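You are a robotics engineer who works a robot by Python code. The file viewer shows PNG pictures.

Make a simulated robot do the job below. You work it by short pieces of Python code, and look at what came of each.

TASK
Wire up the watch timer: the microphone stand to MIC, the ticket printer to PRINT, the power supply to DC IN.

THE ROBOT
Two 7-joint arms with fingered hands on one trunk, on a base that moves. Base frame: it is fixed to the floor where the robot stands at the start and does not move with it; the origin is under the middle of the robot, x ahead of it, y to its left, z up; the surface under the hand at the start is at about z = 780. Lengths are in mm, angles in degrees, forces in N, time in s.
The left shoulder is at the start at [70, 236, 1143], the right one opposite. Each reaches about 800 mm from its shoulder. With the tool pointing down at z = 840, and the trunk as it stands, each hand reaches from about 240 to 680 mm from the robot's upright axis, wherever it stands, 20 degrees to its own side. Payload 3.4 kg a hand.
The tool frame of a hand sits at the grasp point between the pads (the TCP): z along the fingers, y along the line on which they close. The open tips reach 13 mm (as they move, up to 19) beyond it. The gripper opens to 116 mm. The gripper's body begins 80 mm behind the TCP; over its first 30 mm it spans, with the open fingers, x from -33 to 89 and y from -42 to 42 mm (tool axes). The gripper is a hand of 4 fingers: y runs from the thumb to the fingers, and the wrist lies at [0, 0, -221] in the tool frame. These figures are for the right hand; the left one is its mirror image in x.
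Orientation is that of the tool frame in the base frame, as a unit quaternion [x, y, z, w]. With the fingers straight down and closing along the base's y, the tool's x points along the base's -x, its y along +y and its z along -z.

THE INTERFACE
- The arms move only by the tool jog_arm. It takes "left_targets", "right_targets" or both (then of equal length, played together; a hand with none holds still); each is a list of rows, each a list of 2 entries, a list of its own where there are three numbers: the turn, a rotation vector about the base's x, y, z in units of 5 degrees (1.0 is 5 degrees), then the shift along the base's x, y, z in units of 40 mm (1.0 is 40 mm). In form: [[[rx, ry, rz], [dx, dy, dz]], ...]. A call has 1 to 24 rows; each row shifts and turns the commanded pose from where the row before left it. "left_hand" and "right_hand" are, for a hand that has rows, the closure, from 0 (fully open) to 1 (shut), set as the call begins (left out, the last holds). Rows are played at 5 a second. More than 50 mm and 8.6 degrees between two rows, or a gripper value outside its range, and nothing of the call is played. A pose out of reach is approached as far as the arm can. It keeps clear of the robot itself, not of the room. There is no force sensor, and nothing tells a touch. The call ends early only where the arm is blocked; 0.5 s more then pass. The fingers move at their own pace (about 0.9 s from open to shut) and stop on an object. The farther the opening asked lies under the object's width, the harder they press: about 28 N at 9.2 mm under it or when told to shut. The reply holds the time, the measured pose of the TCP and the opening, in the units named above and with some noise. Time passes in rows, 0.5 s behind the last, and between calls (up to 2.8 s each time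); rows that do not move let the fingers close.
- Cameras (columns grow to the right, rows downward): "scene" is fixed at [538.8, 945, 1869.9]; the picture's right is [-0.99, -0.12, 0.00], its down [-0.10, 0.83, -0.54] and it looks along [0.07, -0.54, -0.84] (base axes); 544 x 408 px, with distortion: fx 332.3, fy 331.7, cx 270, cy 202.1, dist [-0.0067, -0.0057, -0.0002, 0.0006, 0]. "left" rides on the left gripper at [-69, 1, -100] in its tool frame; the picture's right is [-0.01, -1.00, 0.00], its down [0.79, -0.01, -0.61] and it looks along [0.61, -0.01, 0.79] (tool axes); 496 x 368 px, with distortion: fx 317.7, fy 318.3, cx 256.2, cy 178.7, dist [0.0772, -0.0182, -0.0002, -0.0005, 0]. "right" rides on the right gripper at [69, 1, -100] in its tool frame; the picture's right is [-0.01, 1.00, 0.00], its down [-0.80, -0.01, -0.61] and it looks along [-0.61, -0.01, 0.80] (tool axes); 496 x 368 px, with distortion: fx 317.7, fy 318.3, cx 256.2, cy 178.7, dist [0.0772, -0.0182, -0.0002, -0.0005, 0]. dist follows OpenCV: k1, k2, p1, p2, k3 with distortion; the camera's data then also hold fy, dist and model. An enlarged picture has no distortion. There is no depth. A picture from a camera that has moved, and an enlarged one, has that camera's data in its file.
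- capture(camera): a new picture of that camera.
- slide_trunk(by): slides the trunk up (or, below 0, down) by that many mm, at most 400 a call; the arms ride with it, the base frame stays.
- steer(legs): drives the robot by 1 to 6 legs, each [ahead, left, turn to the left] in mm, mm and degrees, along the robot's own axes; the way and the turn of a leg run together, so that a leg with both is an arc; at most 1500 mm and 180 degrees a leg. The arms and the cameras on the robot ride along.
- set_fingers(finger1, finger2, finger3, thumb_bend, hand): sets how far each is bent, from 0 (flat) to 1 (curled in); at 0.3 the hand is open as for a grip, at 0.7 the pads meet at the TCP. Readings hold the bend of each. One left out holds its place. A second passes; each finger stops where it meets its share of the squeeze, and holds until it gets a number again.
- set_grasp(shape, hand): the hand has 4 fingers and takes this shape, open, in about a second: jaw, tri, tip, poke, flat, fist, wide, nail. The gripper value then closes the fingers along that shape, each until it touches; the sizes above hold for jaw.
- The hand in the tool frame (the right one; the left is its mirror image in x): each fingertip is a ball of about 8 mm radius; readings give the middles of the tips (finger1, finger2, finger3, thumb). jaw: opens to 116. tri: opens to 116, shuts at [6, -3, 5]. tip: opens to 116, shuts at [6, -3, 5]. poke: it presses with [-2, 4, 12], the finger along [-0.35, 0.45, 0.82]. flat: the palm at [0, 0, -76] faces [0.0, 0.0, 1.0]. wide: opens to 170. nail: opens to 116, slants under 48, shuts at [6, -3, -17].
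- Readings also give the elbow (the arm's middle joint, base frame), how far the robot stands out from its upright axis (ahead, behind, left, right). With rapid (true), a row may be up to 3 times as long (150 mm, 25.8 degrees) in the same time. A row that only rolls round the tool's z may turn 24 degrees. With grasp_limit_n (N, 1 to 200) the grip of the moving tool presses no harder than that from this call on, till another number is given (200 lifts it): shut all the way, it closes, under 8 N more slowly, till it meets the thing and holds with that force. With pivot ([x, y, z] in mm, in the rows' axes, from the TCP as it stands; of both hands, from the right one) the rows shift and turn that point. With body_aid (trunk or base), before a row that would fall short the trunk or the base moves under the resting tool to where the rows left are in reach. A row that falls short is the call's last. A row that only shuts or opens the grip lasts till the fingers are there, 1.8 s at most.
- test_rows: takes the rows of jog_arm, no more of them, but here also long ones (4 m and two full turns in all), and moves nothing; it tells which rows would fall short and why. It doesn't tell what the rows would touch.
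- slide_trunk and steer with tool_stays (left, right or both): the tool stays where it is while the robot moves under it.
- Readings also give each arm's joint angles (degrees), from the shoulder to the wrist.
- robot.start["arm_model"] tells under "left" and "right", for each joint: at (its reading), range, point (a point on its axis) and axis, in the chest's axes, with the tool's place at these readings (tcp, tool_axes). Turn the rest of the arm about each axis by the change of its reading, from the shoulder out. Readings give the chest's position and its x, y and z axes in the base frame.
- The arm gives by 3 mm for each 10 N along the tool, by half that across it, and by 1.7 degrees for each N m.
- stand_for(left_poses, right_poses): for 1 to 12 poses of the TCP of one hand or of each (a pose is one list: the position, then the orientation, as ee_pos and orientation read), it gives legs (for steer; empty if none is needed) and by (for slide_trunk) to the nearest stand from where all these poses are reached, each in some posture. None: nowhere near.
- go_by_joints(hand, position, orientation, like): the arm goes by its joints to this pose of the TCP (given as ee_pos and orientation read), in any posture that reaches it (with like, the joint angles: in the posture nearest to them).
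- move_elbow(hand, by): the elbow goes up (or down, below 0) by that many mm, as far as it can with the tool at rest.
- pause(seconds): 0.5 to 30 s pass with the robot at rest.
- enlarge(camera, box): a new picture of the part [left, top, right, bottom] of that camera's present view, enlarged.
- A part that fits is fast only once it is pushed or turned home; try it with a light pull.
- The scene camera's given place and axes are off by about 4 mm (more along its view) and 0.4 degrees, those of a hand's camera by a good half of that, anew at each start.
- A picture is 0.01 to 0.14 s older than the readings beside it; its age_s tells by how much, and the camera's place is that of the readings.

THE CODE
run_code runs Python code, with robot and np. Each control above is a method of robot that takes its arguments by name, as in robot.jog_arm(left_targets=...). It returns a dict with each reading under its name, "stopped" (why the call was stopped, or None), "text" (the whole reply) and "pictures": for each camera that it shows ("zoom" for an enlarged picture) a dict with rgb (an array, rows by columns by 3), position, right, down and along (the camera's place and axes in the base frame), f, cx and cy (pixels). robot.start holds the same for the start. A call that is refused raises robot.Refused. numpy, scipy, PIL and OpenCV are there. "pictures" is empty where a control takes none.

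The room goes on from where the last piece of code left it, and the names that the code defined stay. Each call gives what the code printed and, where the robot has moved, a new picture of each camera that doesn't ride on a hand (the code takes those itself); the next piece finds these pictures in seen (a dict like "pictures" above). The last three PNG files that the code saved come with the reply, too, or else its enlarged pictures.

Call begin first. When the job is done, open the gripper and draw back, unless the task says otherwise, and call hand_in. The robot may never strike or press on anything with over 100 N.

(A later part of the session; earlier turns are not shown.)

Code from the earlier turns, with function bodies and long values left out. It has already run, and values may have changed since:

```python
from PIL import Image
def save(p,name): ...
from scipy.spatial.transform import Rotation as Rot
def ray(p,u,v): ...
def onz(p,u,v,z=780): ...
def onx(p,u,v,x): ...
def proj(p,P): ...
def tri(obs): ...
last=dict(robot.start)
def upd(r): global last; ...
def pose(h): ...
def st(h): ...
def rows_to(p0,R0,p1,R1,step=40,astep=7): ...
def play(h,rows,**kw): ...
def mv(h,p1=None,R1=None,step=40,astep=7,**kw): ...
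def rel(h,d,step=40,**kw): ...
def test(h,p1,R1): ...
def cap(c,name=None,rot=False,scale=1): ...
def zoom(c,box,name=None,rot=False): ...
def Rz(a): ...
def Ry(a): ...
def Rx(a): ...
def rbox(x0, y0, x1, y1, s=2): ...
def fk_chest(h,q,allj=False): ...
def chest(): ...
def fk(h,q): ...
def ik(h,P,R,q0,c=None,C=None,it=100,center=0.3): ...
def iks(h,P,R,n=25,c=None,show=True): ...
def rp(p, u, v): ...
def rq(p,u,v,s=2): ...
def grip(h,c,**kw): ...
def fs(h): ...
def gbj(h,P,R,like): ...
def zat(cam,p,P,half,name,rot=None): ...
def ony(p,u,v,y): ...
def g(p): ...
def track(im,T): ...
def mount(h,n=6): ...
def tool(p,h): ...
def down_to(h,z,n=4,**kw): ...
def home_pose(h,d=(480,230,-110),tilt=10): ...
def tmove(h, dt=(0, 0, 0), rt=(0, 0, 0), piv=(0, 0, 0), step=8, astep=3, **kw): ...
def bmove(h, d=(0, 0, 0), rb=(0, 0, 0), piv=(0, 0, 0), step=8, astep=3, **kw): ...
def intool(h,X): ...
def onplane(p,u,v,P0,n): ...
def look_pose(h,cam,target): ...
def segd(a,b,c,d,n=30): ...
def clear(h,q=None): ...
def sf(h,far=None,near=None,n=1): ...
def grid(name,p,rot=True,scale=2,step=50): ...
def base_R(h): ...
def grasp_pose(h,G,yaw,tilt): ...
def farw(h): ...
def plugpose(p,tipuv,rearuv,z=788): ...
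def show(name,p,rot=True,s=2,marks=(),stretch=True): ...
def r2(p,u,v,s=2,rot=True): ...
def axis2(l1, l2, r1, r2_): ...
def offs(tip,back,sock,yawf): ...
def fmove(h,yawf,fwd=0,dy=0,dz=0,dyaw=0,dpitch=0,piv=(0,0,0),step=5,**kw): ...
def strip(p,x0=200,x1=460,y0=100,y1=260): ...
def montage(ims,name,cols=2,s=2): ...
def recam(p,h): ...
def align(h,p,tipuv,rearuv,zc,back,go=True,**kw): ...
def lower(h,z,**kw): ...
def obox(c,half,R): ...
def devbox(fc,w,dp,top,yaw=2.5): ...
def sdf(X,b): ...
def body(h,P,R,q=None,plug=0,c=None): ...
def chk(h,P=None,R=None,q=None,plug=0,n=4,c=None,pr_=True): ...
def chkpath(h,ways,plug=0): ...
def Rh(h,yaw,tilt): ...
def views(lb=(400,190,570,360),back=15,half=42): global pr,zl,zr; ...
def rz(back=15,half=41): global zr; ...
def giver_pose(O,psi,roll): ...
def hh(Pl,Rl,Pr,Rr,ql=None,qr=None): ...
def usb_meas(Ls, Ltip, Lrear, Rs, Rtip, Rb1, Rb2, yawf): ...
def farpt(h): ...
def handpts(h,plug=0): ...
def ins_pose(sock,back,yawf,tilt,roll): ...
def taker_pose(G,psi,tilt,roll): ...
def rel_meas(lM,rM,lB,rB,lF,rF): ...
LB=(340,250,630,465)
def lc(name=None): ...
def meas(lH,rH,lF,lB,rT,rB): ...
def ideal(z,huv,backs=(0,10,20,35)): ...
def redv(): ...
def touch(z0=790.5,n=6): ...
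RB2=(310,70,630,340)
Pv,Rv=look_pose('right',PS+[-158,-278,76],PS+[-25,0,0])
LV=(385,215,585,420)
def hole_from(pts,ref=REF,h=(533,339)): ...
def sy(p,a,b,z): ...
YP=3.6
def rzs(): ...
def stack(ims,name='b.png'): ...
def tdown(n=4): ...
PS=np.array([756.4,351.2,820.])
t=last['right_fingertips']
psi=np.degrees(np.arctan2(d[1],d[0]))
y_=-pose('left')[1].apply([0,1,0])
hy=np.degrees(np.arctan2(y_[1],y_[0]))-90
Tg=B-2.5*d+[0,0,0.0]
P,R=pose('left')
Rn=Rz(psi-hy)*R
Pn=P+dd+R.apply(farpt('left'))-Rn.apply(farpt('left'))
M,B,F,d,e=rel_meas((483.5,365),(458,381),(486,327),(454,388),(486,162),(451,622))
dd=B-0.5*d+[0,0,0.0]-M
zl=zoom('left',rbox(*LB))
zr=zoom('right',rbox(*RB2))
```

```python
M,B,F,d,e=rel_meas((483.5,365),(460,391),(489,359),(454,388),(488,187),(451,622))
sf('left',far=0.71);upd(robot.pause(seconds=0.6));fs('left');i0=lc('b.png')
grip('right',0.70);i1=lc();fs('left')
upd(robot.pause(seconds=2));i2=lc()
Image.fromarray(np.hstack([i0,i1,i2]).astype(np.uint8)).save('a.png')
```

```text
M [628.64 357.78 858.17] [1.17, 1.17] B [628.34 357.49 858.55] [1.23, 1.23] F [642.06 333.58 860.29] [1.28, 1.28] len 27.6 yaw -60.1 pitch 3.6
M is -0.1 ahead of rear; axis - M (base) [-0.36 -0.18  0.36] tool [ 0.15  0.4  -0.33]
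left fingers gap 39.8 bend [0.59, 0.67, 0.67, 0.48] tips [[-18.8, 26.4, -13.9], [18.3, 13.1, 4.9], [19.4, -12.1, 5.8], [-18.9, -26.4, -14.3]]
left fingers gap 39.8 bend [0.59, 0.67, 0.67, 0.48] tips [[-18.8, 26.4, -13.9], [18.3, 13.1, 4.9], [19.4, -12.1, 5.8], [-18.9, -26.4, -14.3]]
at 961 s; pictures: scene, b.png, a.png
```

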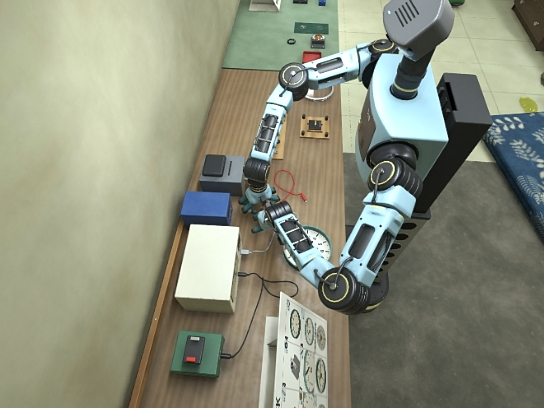

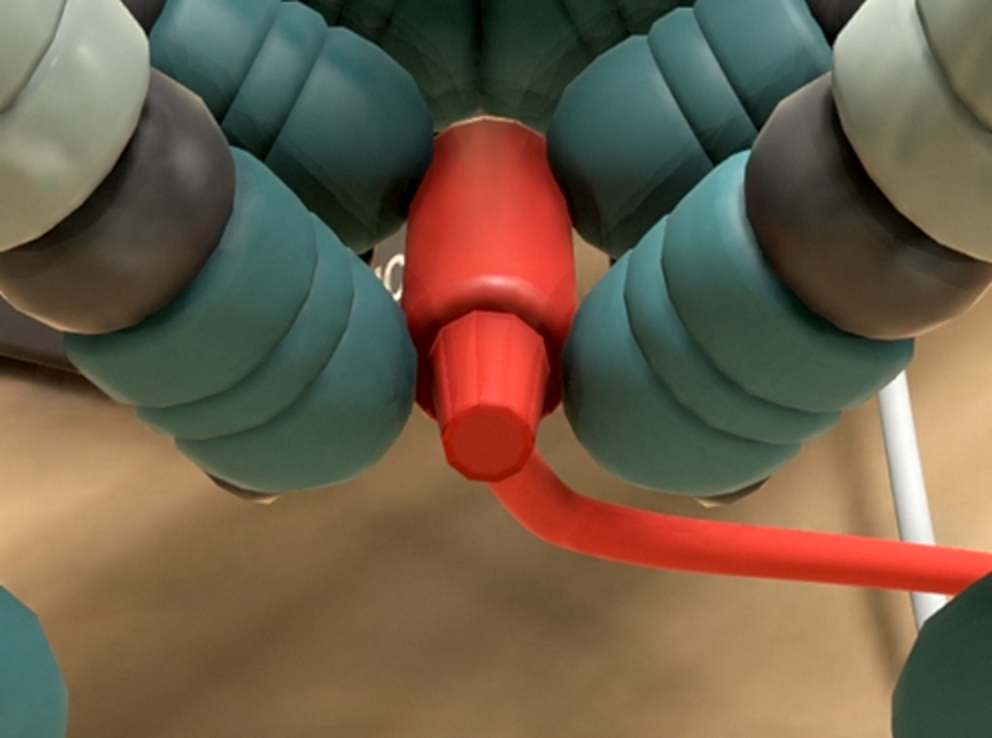

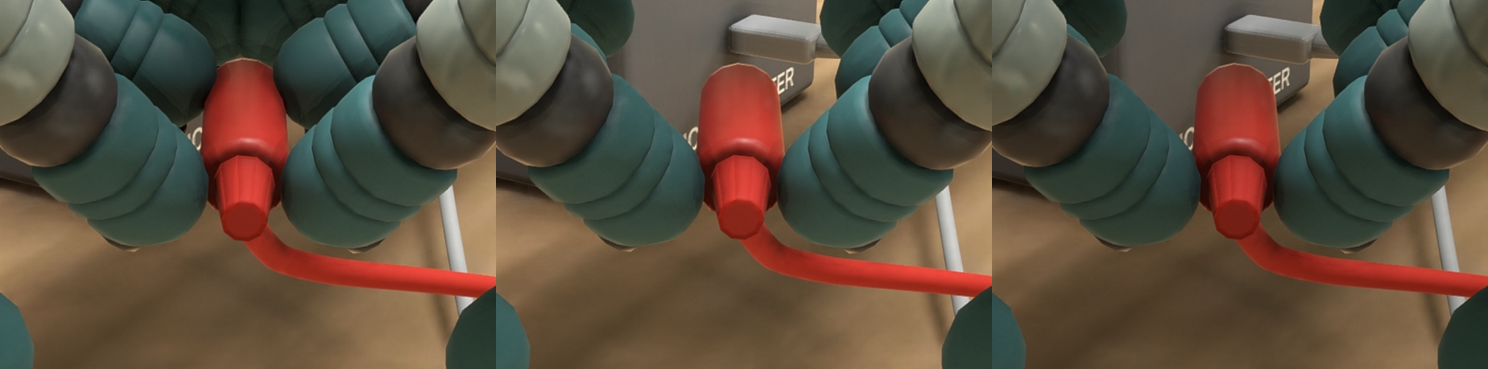

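```python
P,R=pose('right');P1=P+[0,-42,22];P2=np.array([628,215,895.]);R2=Rot.from_rotvec((Rv*R.inv()).as_rotvec()*0.6)*R
chkpath('right',[(P,R),(P1,R),(P2,R2),(Pv,Rv)]);
mv('right',P1,R,15,6);mv('right',P2,R2,25,8);mv('right',Pv,Rv,20,8,right_hand=0.62);i0=lc()
W=[taker_pose([665,348,845],-28,26,0),ins_pose(PS+[0,0,0],52,YP,26,0)];chkpath('left',[pose('left')]+W,plug=38)
for P,R in W: mv('left',P,R,8,4)
i1=lc();fs('left');print(farw('left'))
Image.fromarray(np.hstack([i0,i1]).astype(np.uint8)).save('c.png')
sk=PS.copy();pr=cap('right');views(lb=LV,back=22,half=42)
```

```text
[653. 279. 869.] [(39, 'psu', 'npip'), (42, 'printer', 'npip'), (45, 'printer', 'ndip'), (51, 'printer', 'nprox')]
[628. 215. 895.] [(26, 'printer', 'npip'), (39, 'printer', 'ndip'), (44, 'psu', 'npip'), (45, 'printer', 'nprox')]
[655. 180. 861.] [(21, 'printer', 'fpip'), (32, 'printer', 'npip'), (39, 'printer', 'fdip'), (44, 'printer', 'fprox')]
[648. 357. 841.] [(28, 'timer', 'npip'), (41, 'timer', 'fpip'), (48, 'timer', 'nprox'), (49, 'timer', 'ndip')]
[685. 347. 816.] [(23, 'psu', 'plug'), (39, 'timer', 'fpip'), (39, 'timer', 'npip'), (49, 'clock', 'cam')]
left fingers gap 39.8 bend [0.59, 0.67, 0.67, 0.48] tips [[-18.8, 26.4, -13.9], [18.3, 13.1, 4.9], [19.4, -12.1, 5.8], [-18.9, -26.4, -14.3]]
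[706.01 347.62 819.73]
at 970 s; pictures: scene, c.png, a.png, b.png
```

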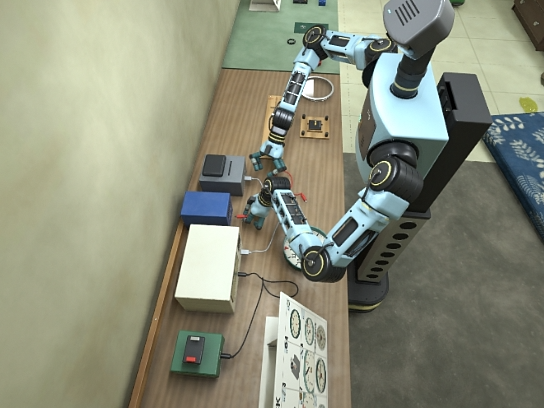

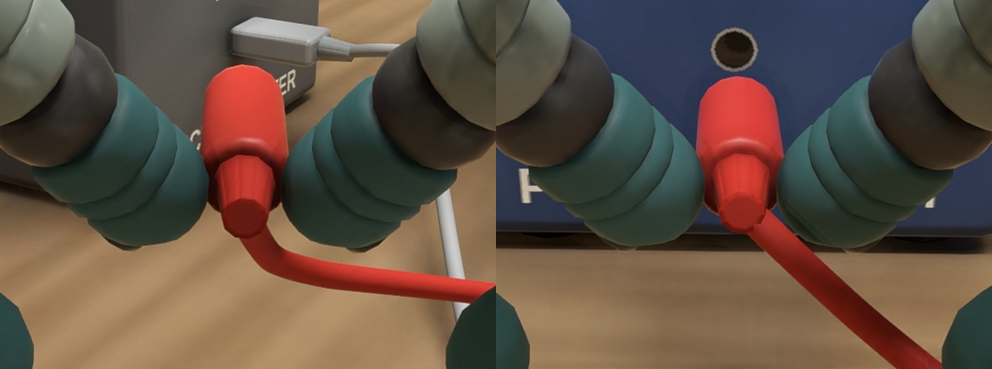

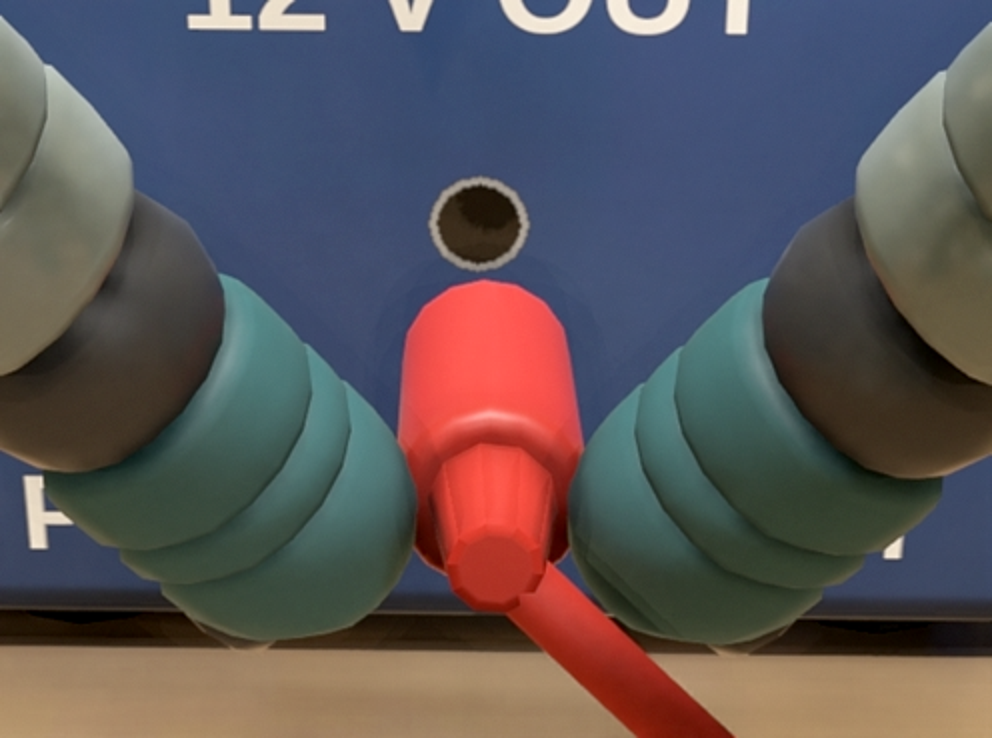

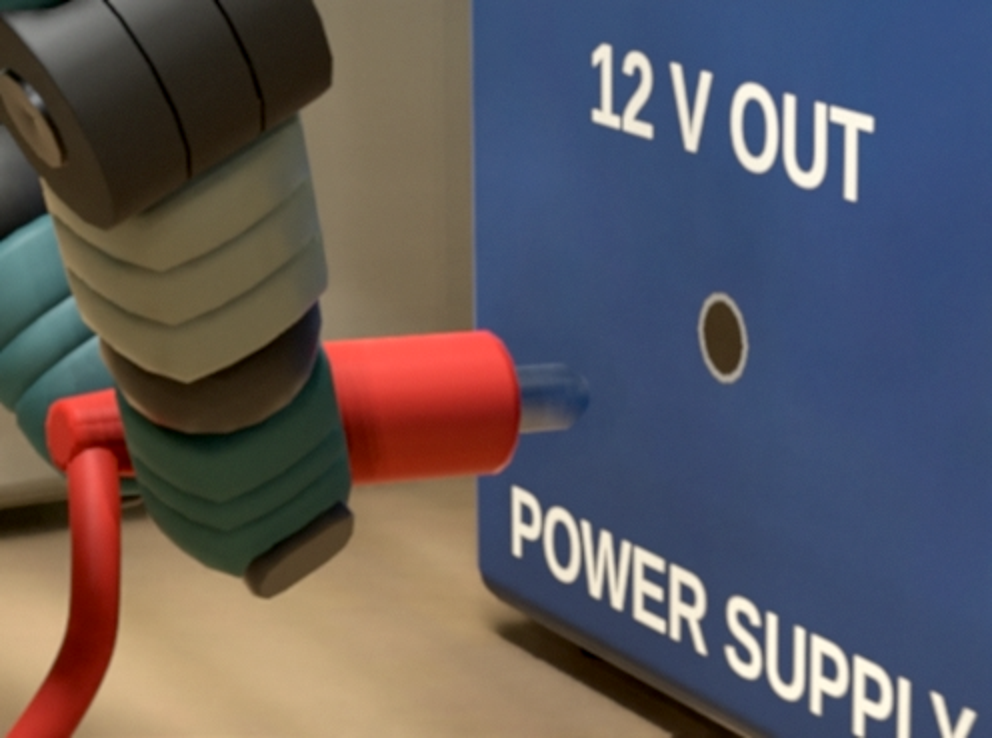

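```python
YF=YP
o_,A,B,Hh=meas((479,224),(723,337),(486,358),(496,566),(586,397),(66,433))
tipT=intool('left',A)
fmove('left',YP,fwd=o_['gap']-5.5,dy=o_['dy'],dz=o_['dz']+0.7,dyaw=-o_['yaw'],dpitch=-o_['pitch'],piv=tipT,step=3);print(farw('left'))
views(lb=LV,back=22,half=42)
```

```text
hole [755.05 349.7  820.39] [0.1, 0.1]
tip [741.2  348.27 816.88] tool [49.41  1.58 22.57]
{'gap': 13.88, 'dy': 0.55, 'dz': 3.42, 'yaw': 1.2, 'pitch': -4.08}
[713.43 348.86 820.48]
at 971 s; pictures: scene, a.png, b.png
```

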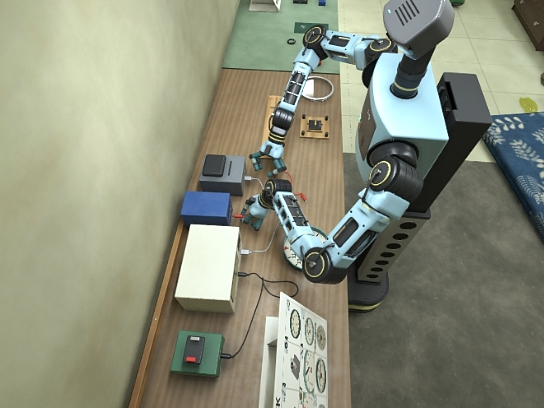

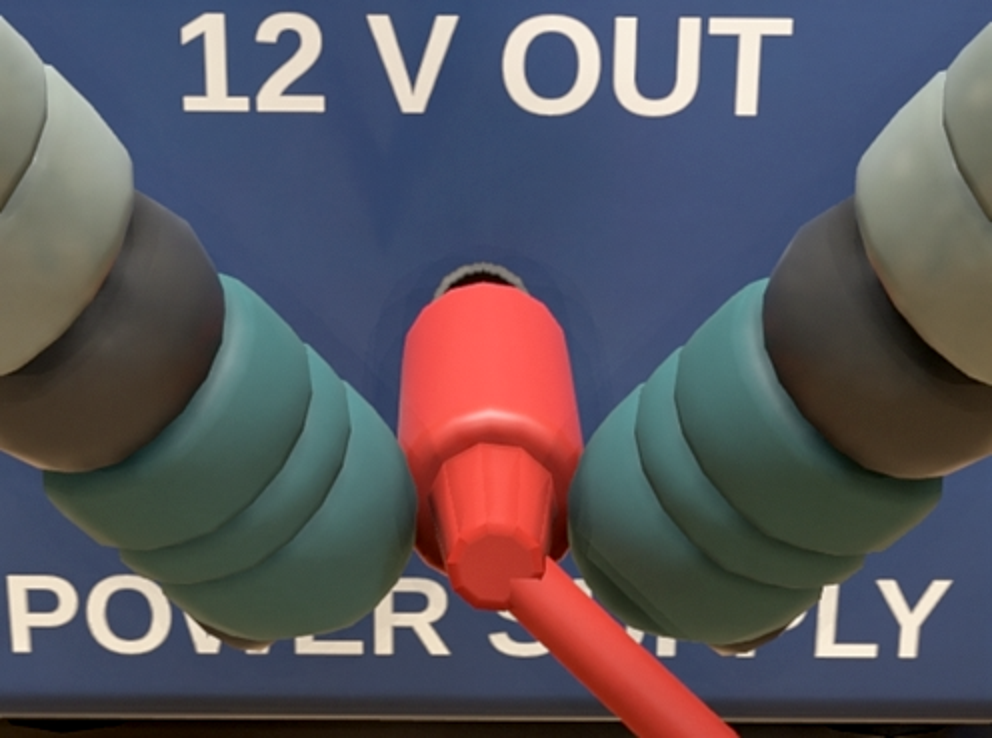

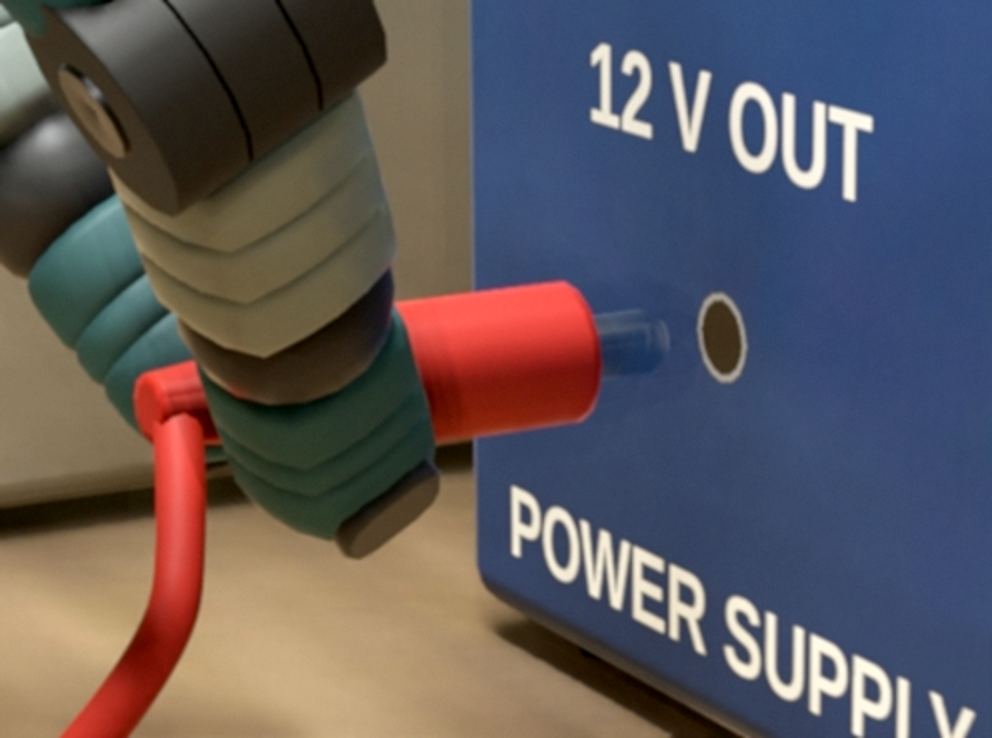

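```python
o_,A,B,Hh=meas((483,313),(722,337),(486,360),(496,565),(665,339),(153,406))
fmove('left',YP,fwd=o_['gap']-2.2,dy=o_['dy'],dz=o_['dz']*0.8,step=3);print(farw('left'))
views(lb=LV,back=22,half=42)
```

```text
hole [755.57 351.06 819.49] [0.69, 0.69]
tip [749.63 350.59 819.36] tool [49.98 -0.12 23.55]
{'gap': 5.76, 'dy': 0.04, 'dz': -0.52, 'yaw': 0.12, 'pitch': -0.3}
[717.53 349.   820.68]
at 972 s; pictures: scene, a.png, b.png
```

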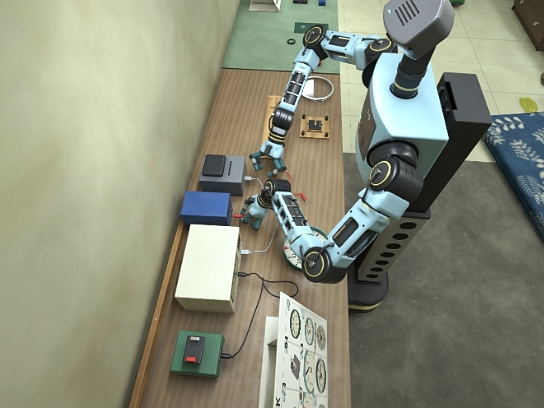

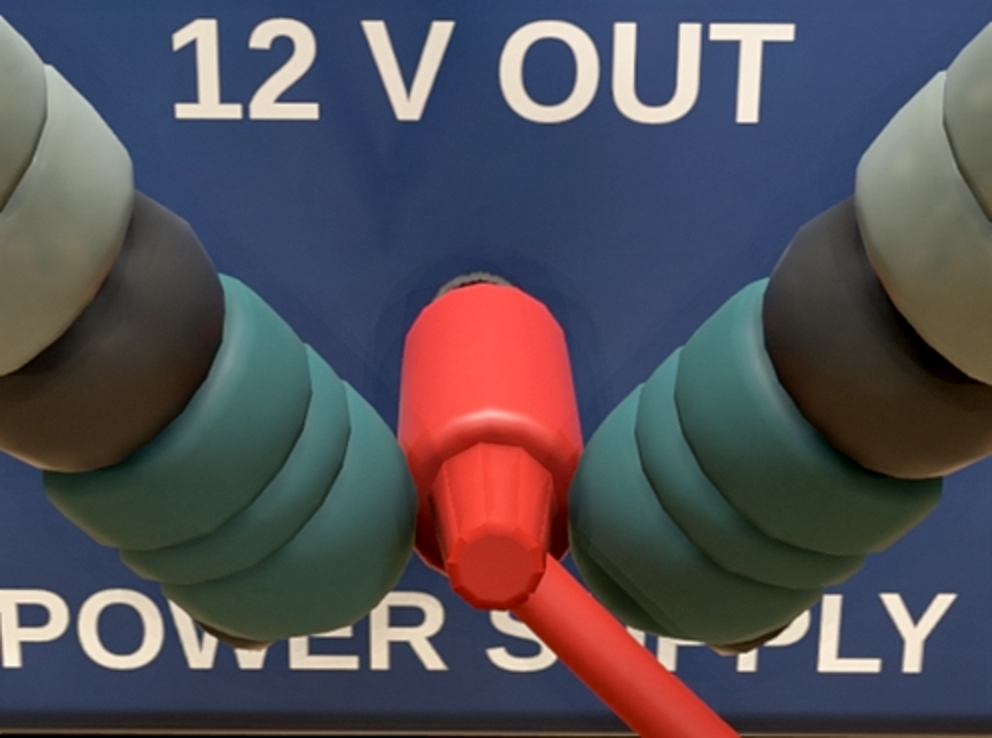

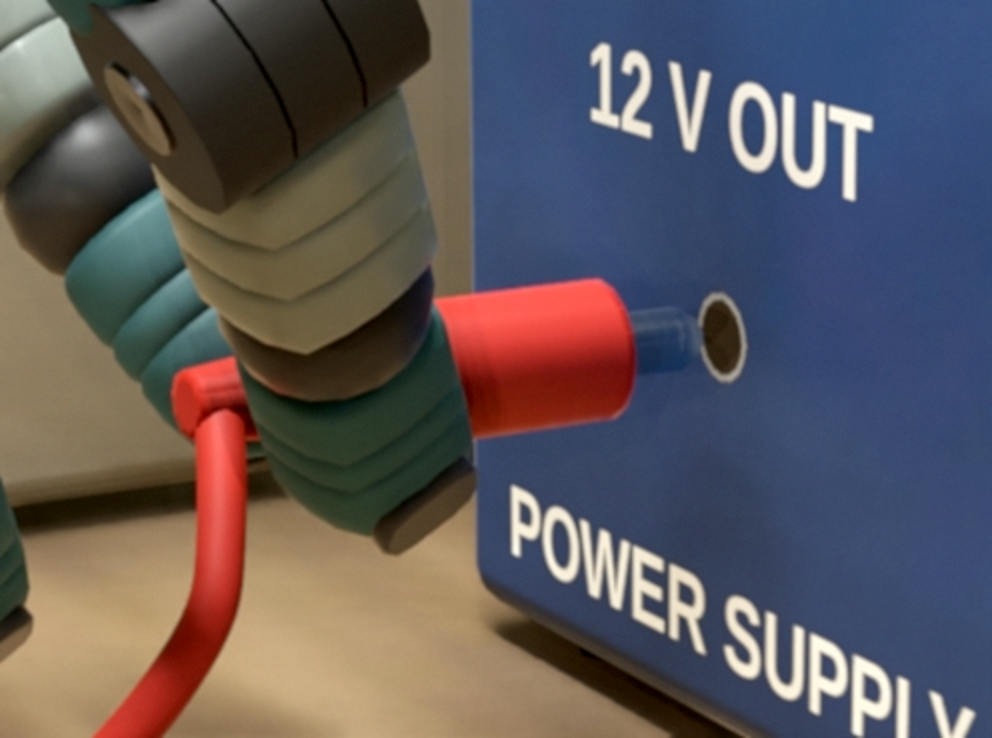

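```python
fmove('left',YP,fwd=0.2,dy=0.2,dz=-0.2,step=3,grasp_limit_n=200)
sf('left',far=0.76);fs('left');print(farw('left'))
views(lb=LV,back=22,half=42)
```

```text
left fingers gap 39.8 bend [0.59, 0.67, 0.68, 0.48] tips [[-18.8, 26.4, -13.9], [18.7, 12.4, 4.3], [19.1, -10.8, 3.6], [-18.9, -26.4, -14.3]]
[717.11 349.56 821.12]
at 974 s; pictures: scene, a.png, b.png
```

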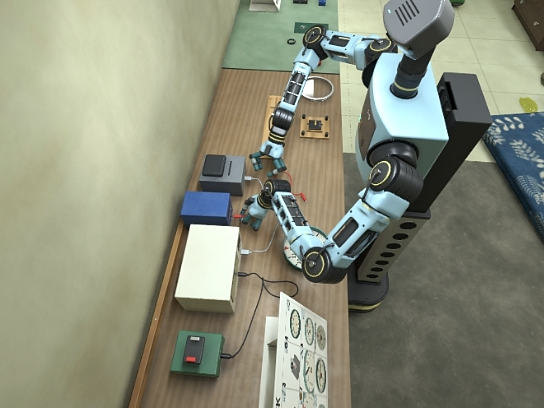

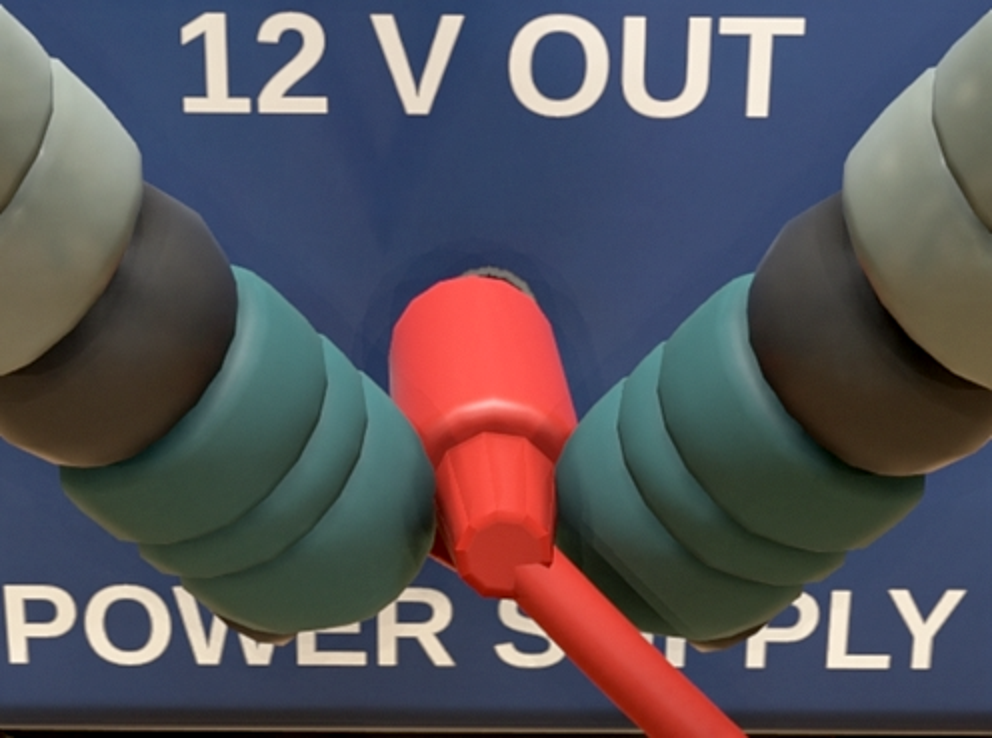

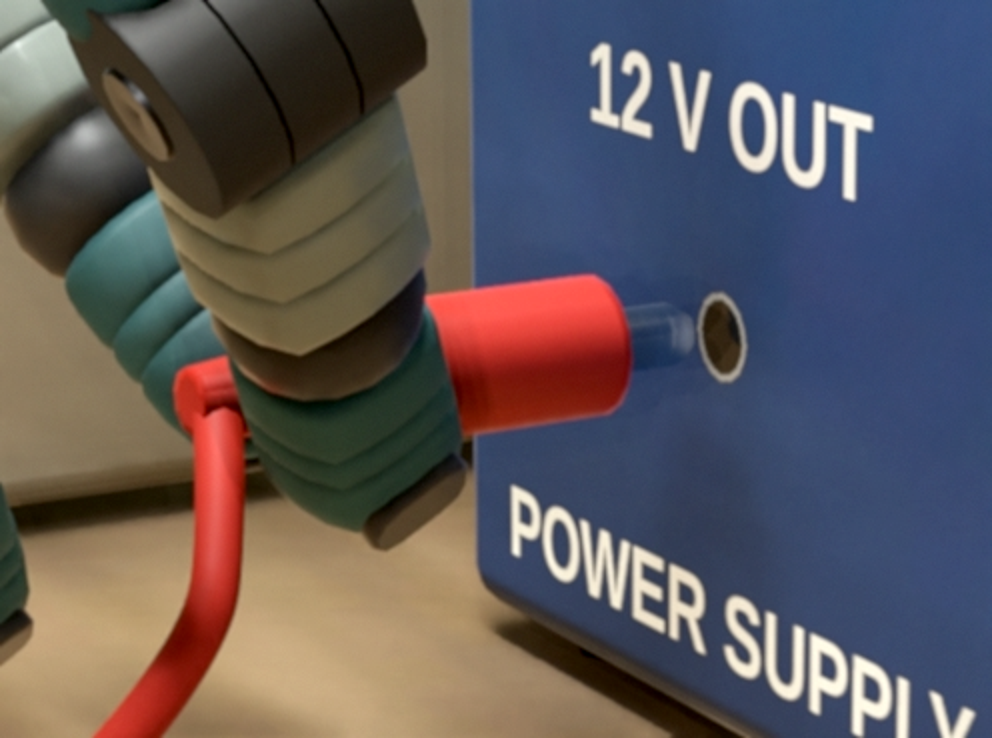

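```python
o_,A,B,Hh=meas((490,319),(722,337),(473,352),(504,554),(695,334),(192,403))
tipT=intool('left',A)
fmove('left',YP,fwd=0.3,dy=o_['dy'],dz=o_['dz']*0.8,dyaw=-0.5*o_['yaw'],piv=tipT,step=3);print(farw('left'))
views(lb=LV,back=22,half=42)
```

```text
hole [755.15 350.4  819.47] [0.87, 0.87]
tip [753.06 351.77 818.79] tool [49.13 -0.62 24.55]
{'gap': 1.76, 'dy': -1.58, 'dz': -0.15, 'yaw': 2.11, 'pitch': -0.53}
[718.39 348.85 820.34]
at 974 s; pictures: scene, a.png, b.png
```

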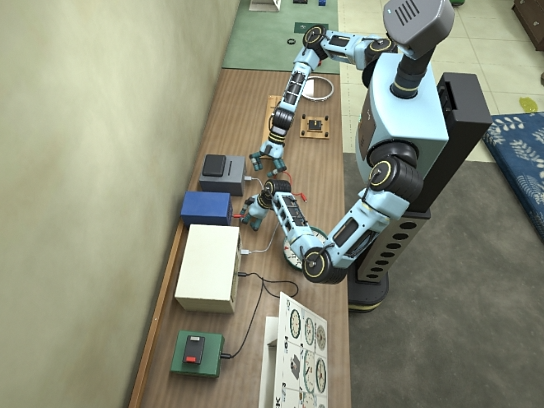

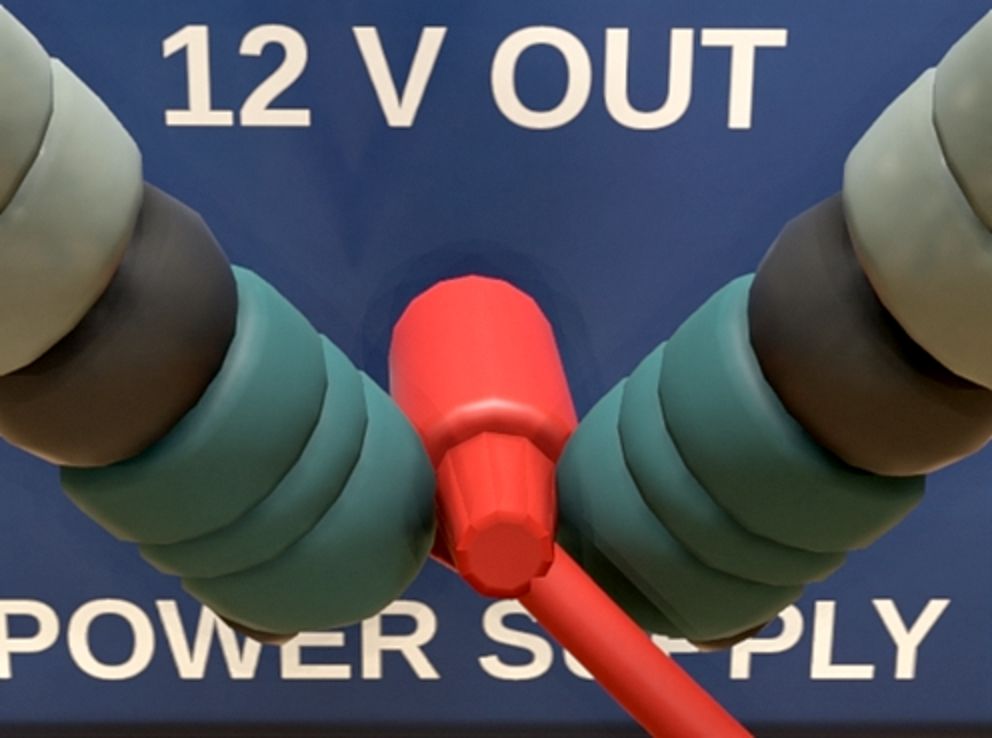

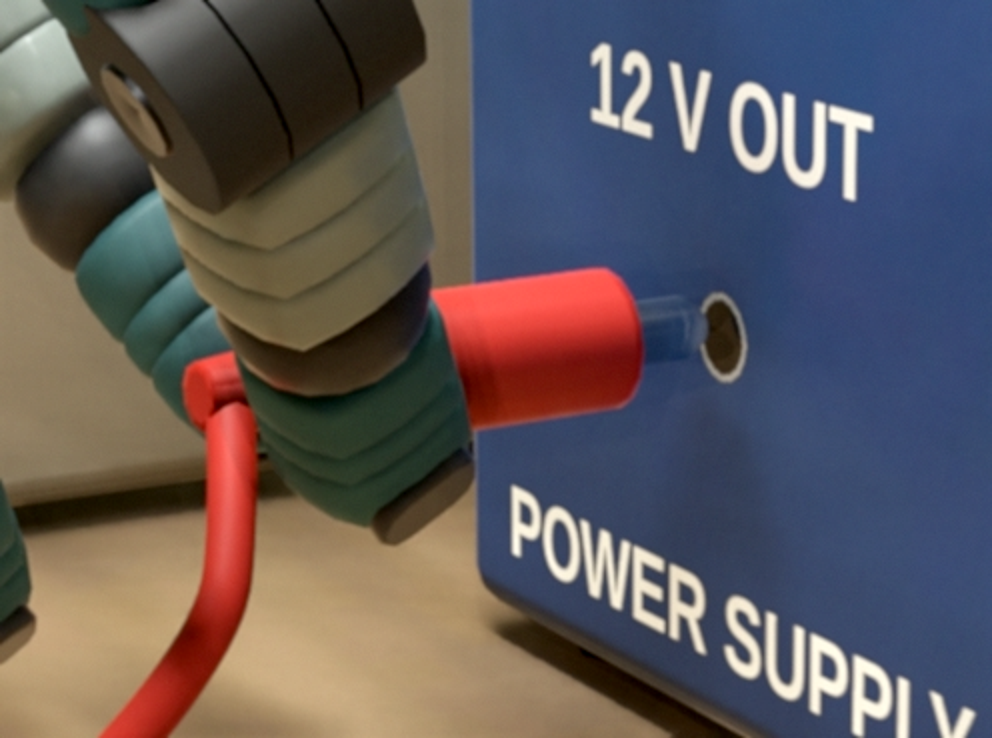

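```python
o_,A,B,Hh=meas((472,332),(722,337),(473,352),(504,554),(706,327),(201,399))
fmove('left',YP,fwd=0.2,dy=o_['dy']*0.6,dz=o_['dz'],step=3);print(farw('left'))
views(lb=LV,back=22,half=42)
```

```text
hole [755.66 351.26 819.45] [0.68, 0.68]
tip [754.   351.37 819.8 ] tool [49.61 -1.51 23.  ]
{'gap': 1.46, 'dy': -0.28, 'dz': -1.0, 'yaw': 1.15, 'pitch': 0.05}
[718.   348.01 820.94]
at 975 s; pictures: scene, a.png, b.png
```

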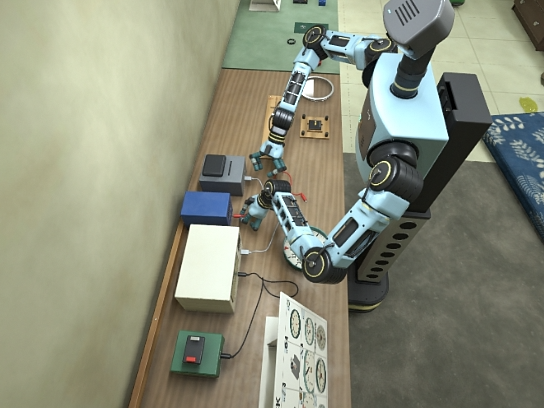

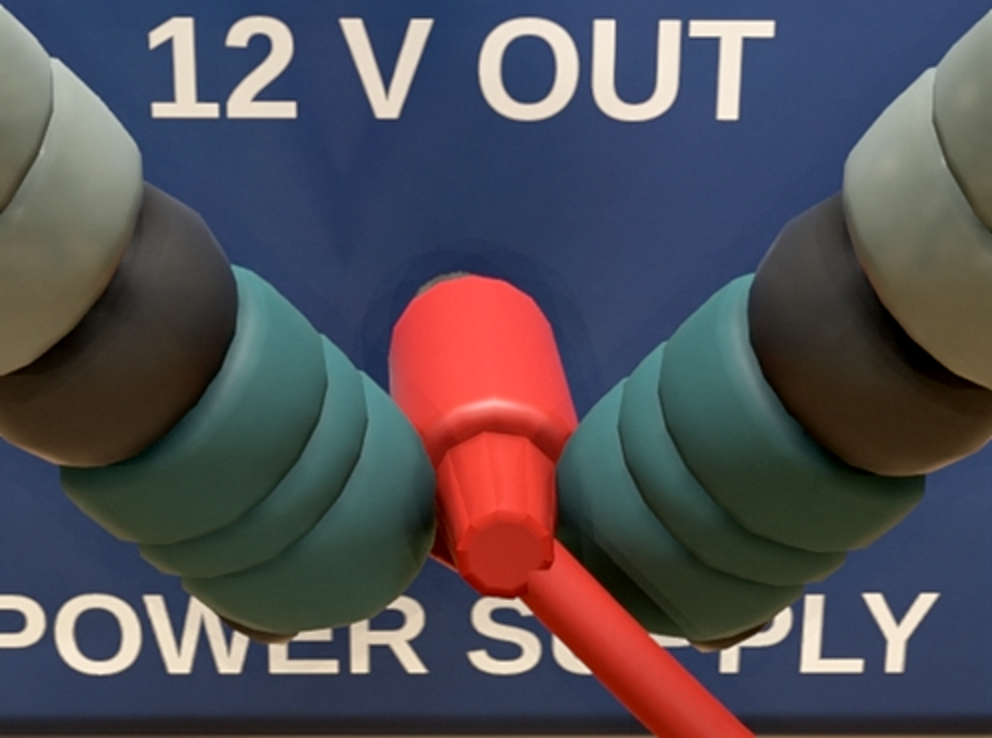

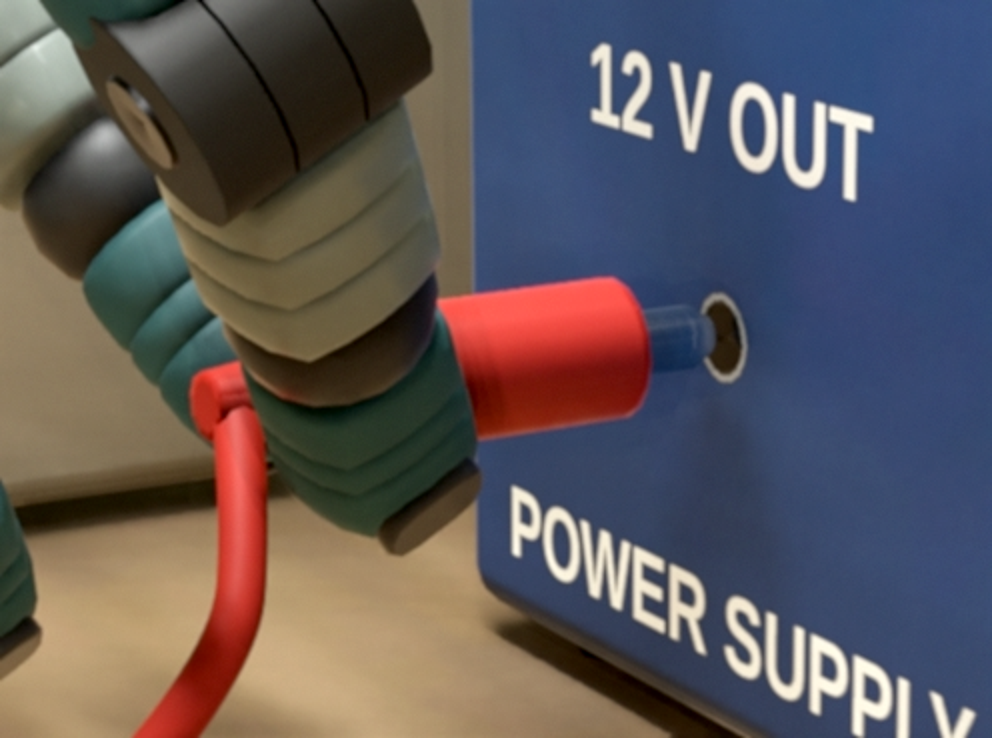

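```python
def rzs(): return np.asarray(rz(22,42)['rgb'])[::-1,::-1][105:275,90:400]
ims=[]
fmove('left',YP,fwd=1.3,dy=0.35,dz=0,step=3);ims.append(rzs());print(farw('left'))
fmove('left',YP,fwd=1.3,dy=0,dz=0,step=3);ims.append(rzs());print(farw('left'))
stack(ims);zl=zoom('left',rbox(*LV));show('a.png',zl);fs('left')
```

```text
[719.7  347.41 819.54]
[721.2  349.21 819.64]
left fingers gap 39.8 bend [0.59, 0.67, 0.68, 0.48] tips [[-18.8, 26.4, -13.9], [18.7, 12.4, 4.3], [19.1, -10.8, 3.6], [-18.9, -26.4, -14.3]]
at 976 s; pictures: scene, b.png, a.png
```

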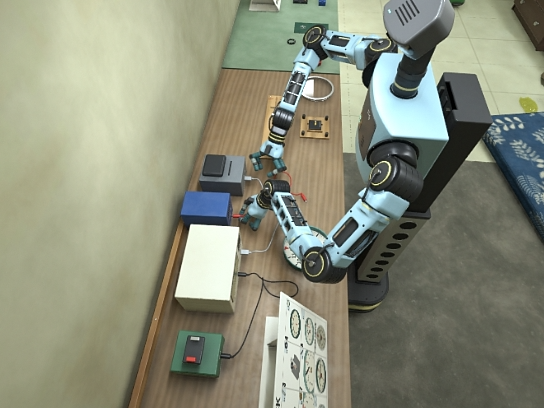

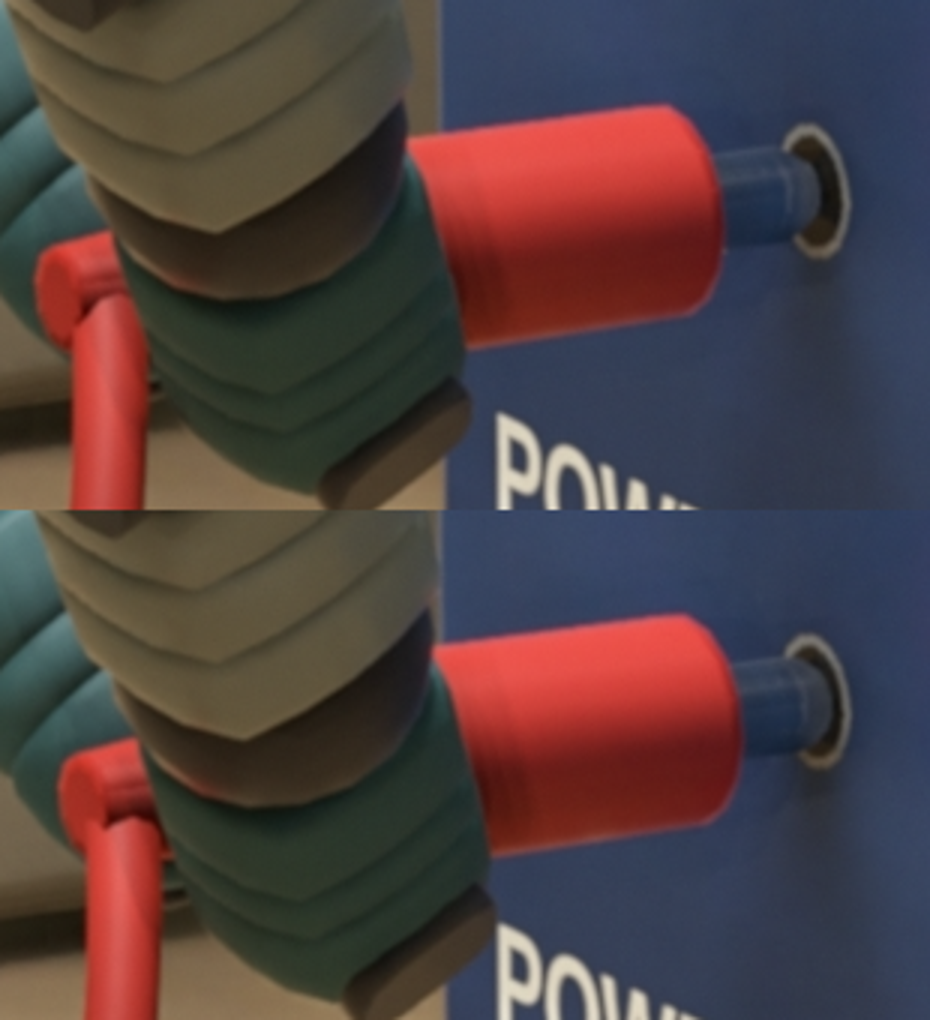

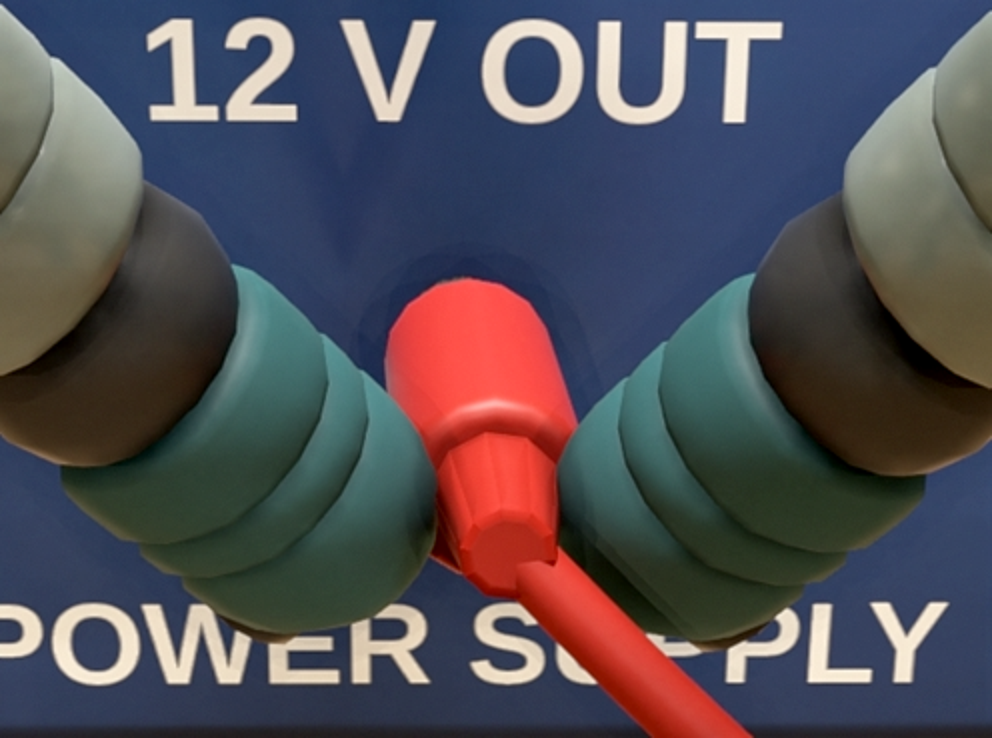

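```python
ims=[]
for k in range(2):
    fmove('left',YP,fwd=2.0,dy=0.15,dz=0,step=3);ims.append(rzs());print(farw('left'),last['left_fingertips'][1:3])
stack(ims);zl=zoom('left',rbox(*LV));show('a.png',zl)
```

```text
[720.8  348.21 819.84] [[18.7, 12.4, 4.3], [19.1, -10.8, 3.6]]
[722.7  349.81 819.44] [[18.7, 12.4, 4.3], [19.1, -10.8, 3.6]]
at 977 s; pictures: scene, b.png, a.png
```

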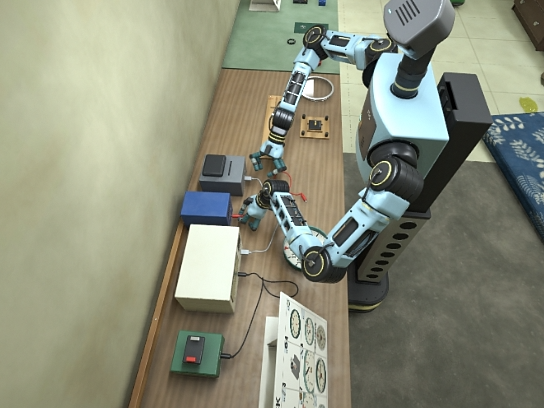

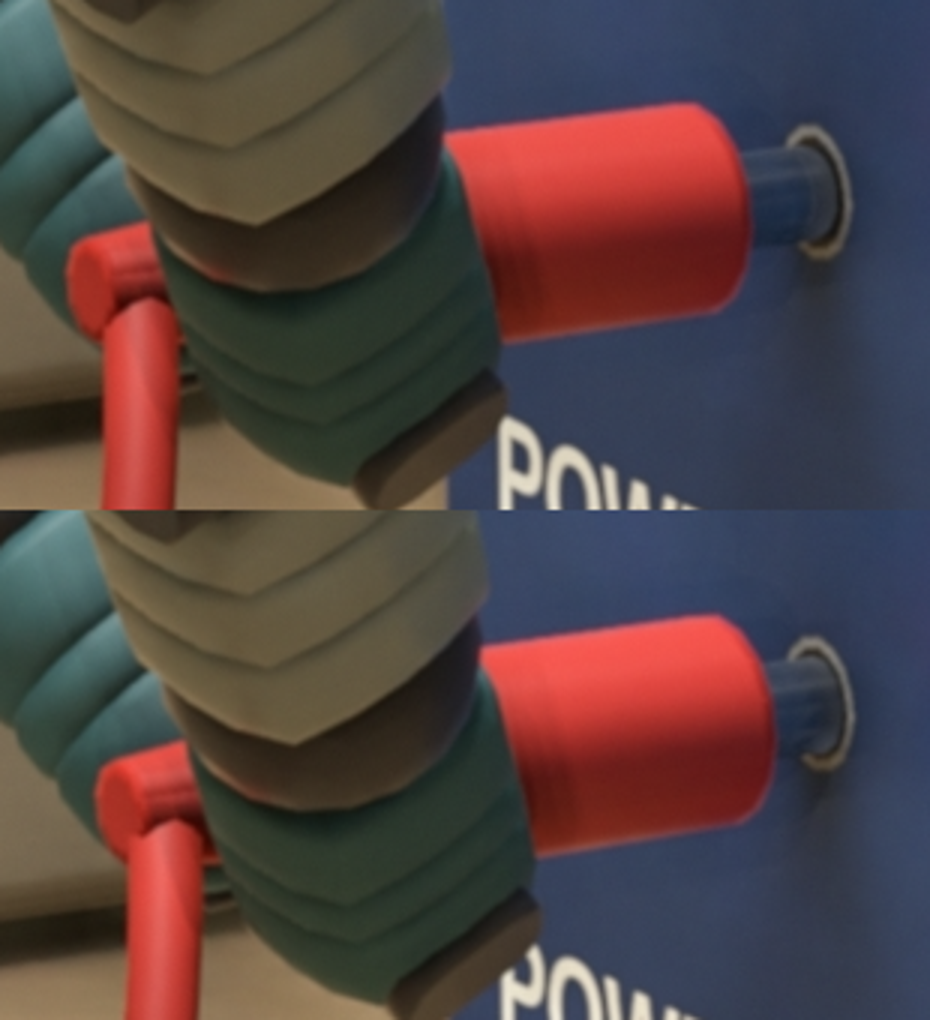

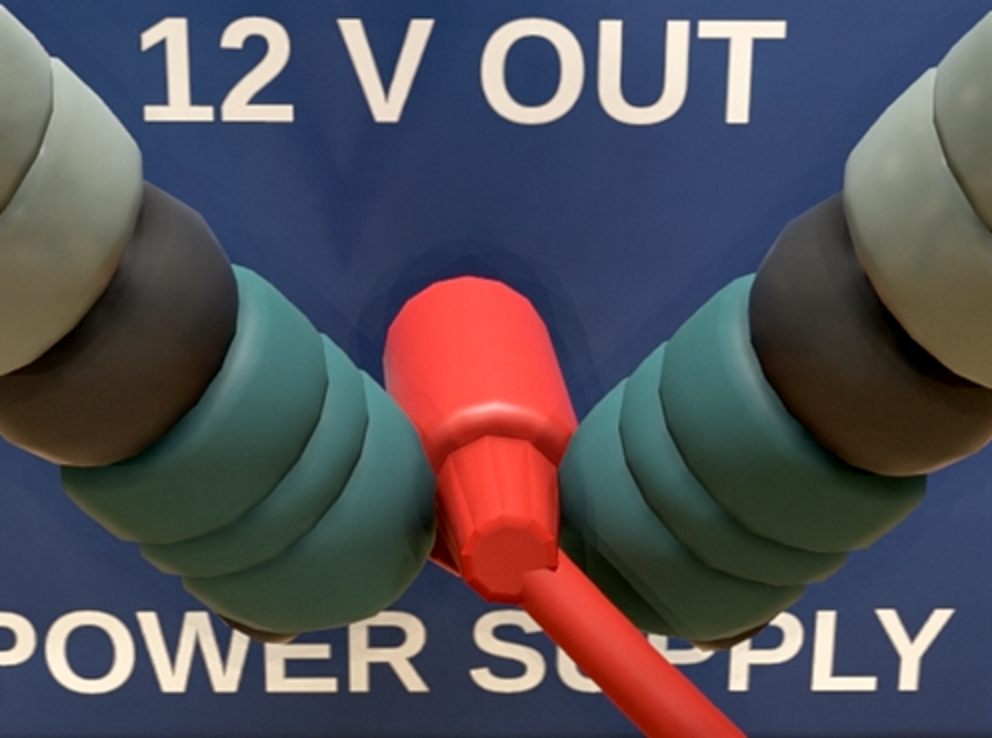

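```python
ims=[]
for k in range(2):
    fmove('left',YP,fwd=2.0,dy=0.1,dz=0.1,step=3);ims.append(rzs());print(farw('left'),last['left_fingertips'][1:3])
stack(ims);zl=zoom('left',rbox(*LV));show('a.png',zl)
```

```text
[723.6  349.31 820.24] [[18.7, 12.4, 4.3], [19.1, -10.8, 3.6]]
[725.3  350.07 819.23] [[18.7, 12.4, 4.3], [19.1, -10.8, 3.6]]
at 978 s; pictures: scene, b.png, a.png
```

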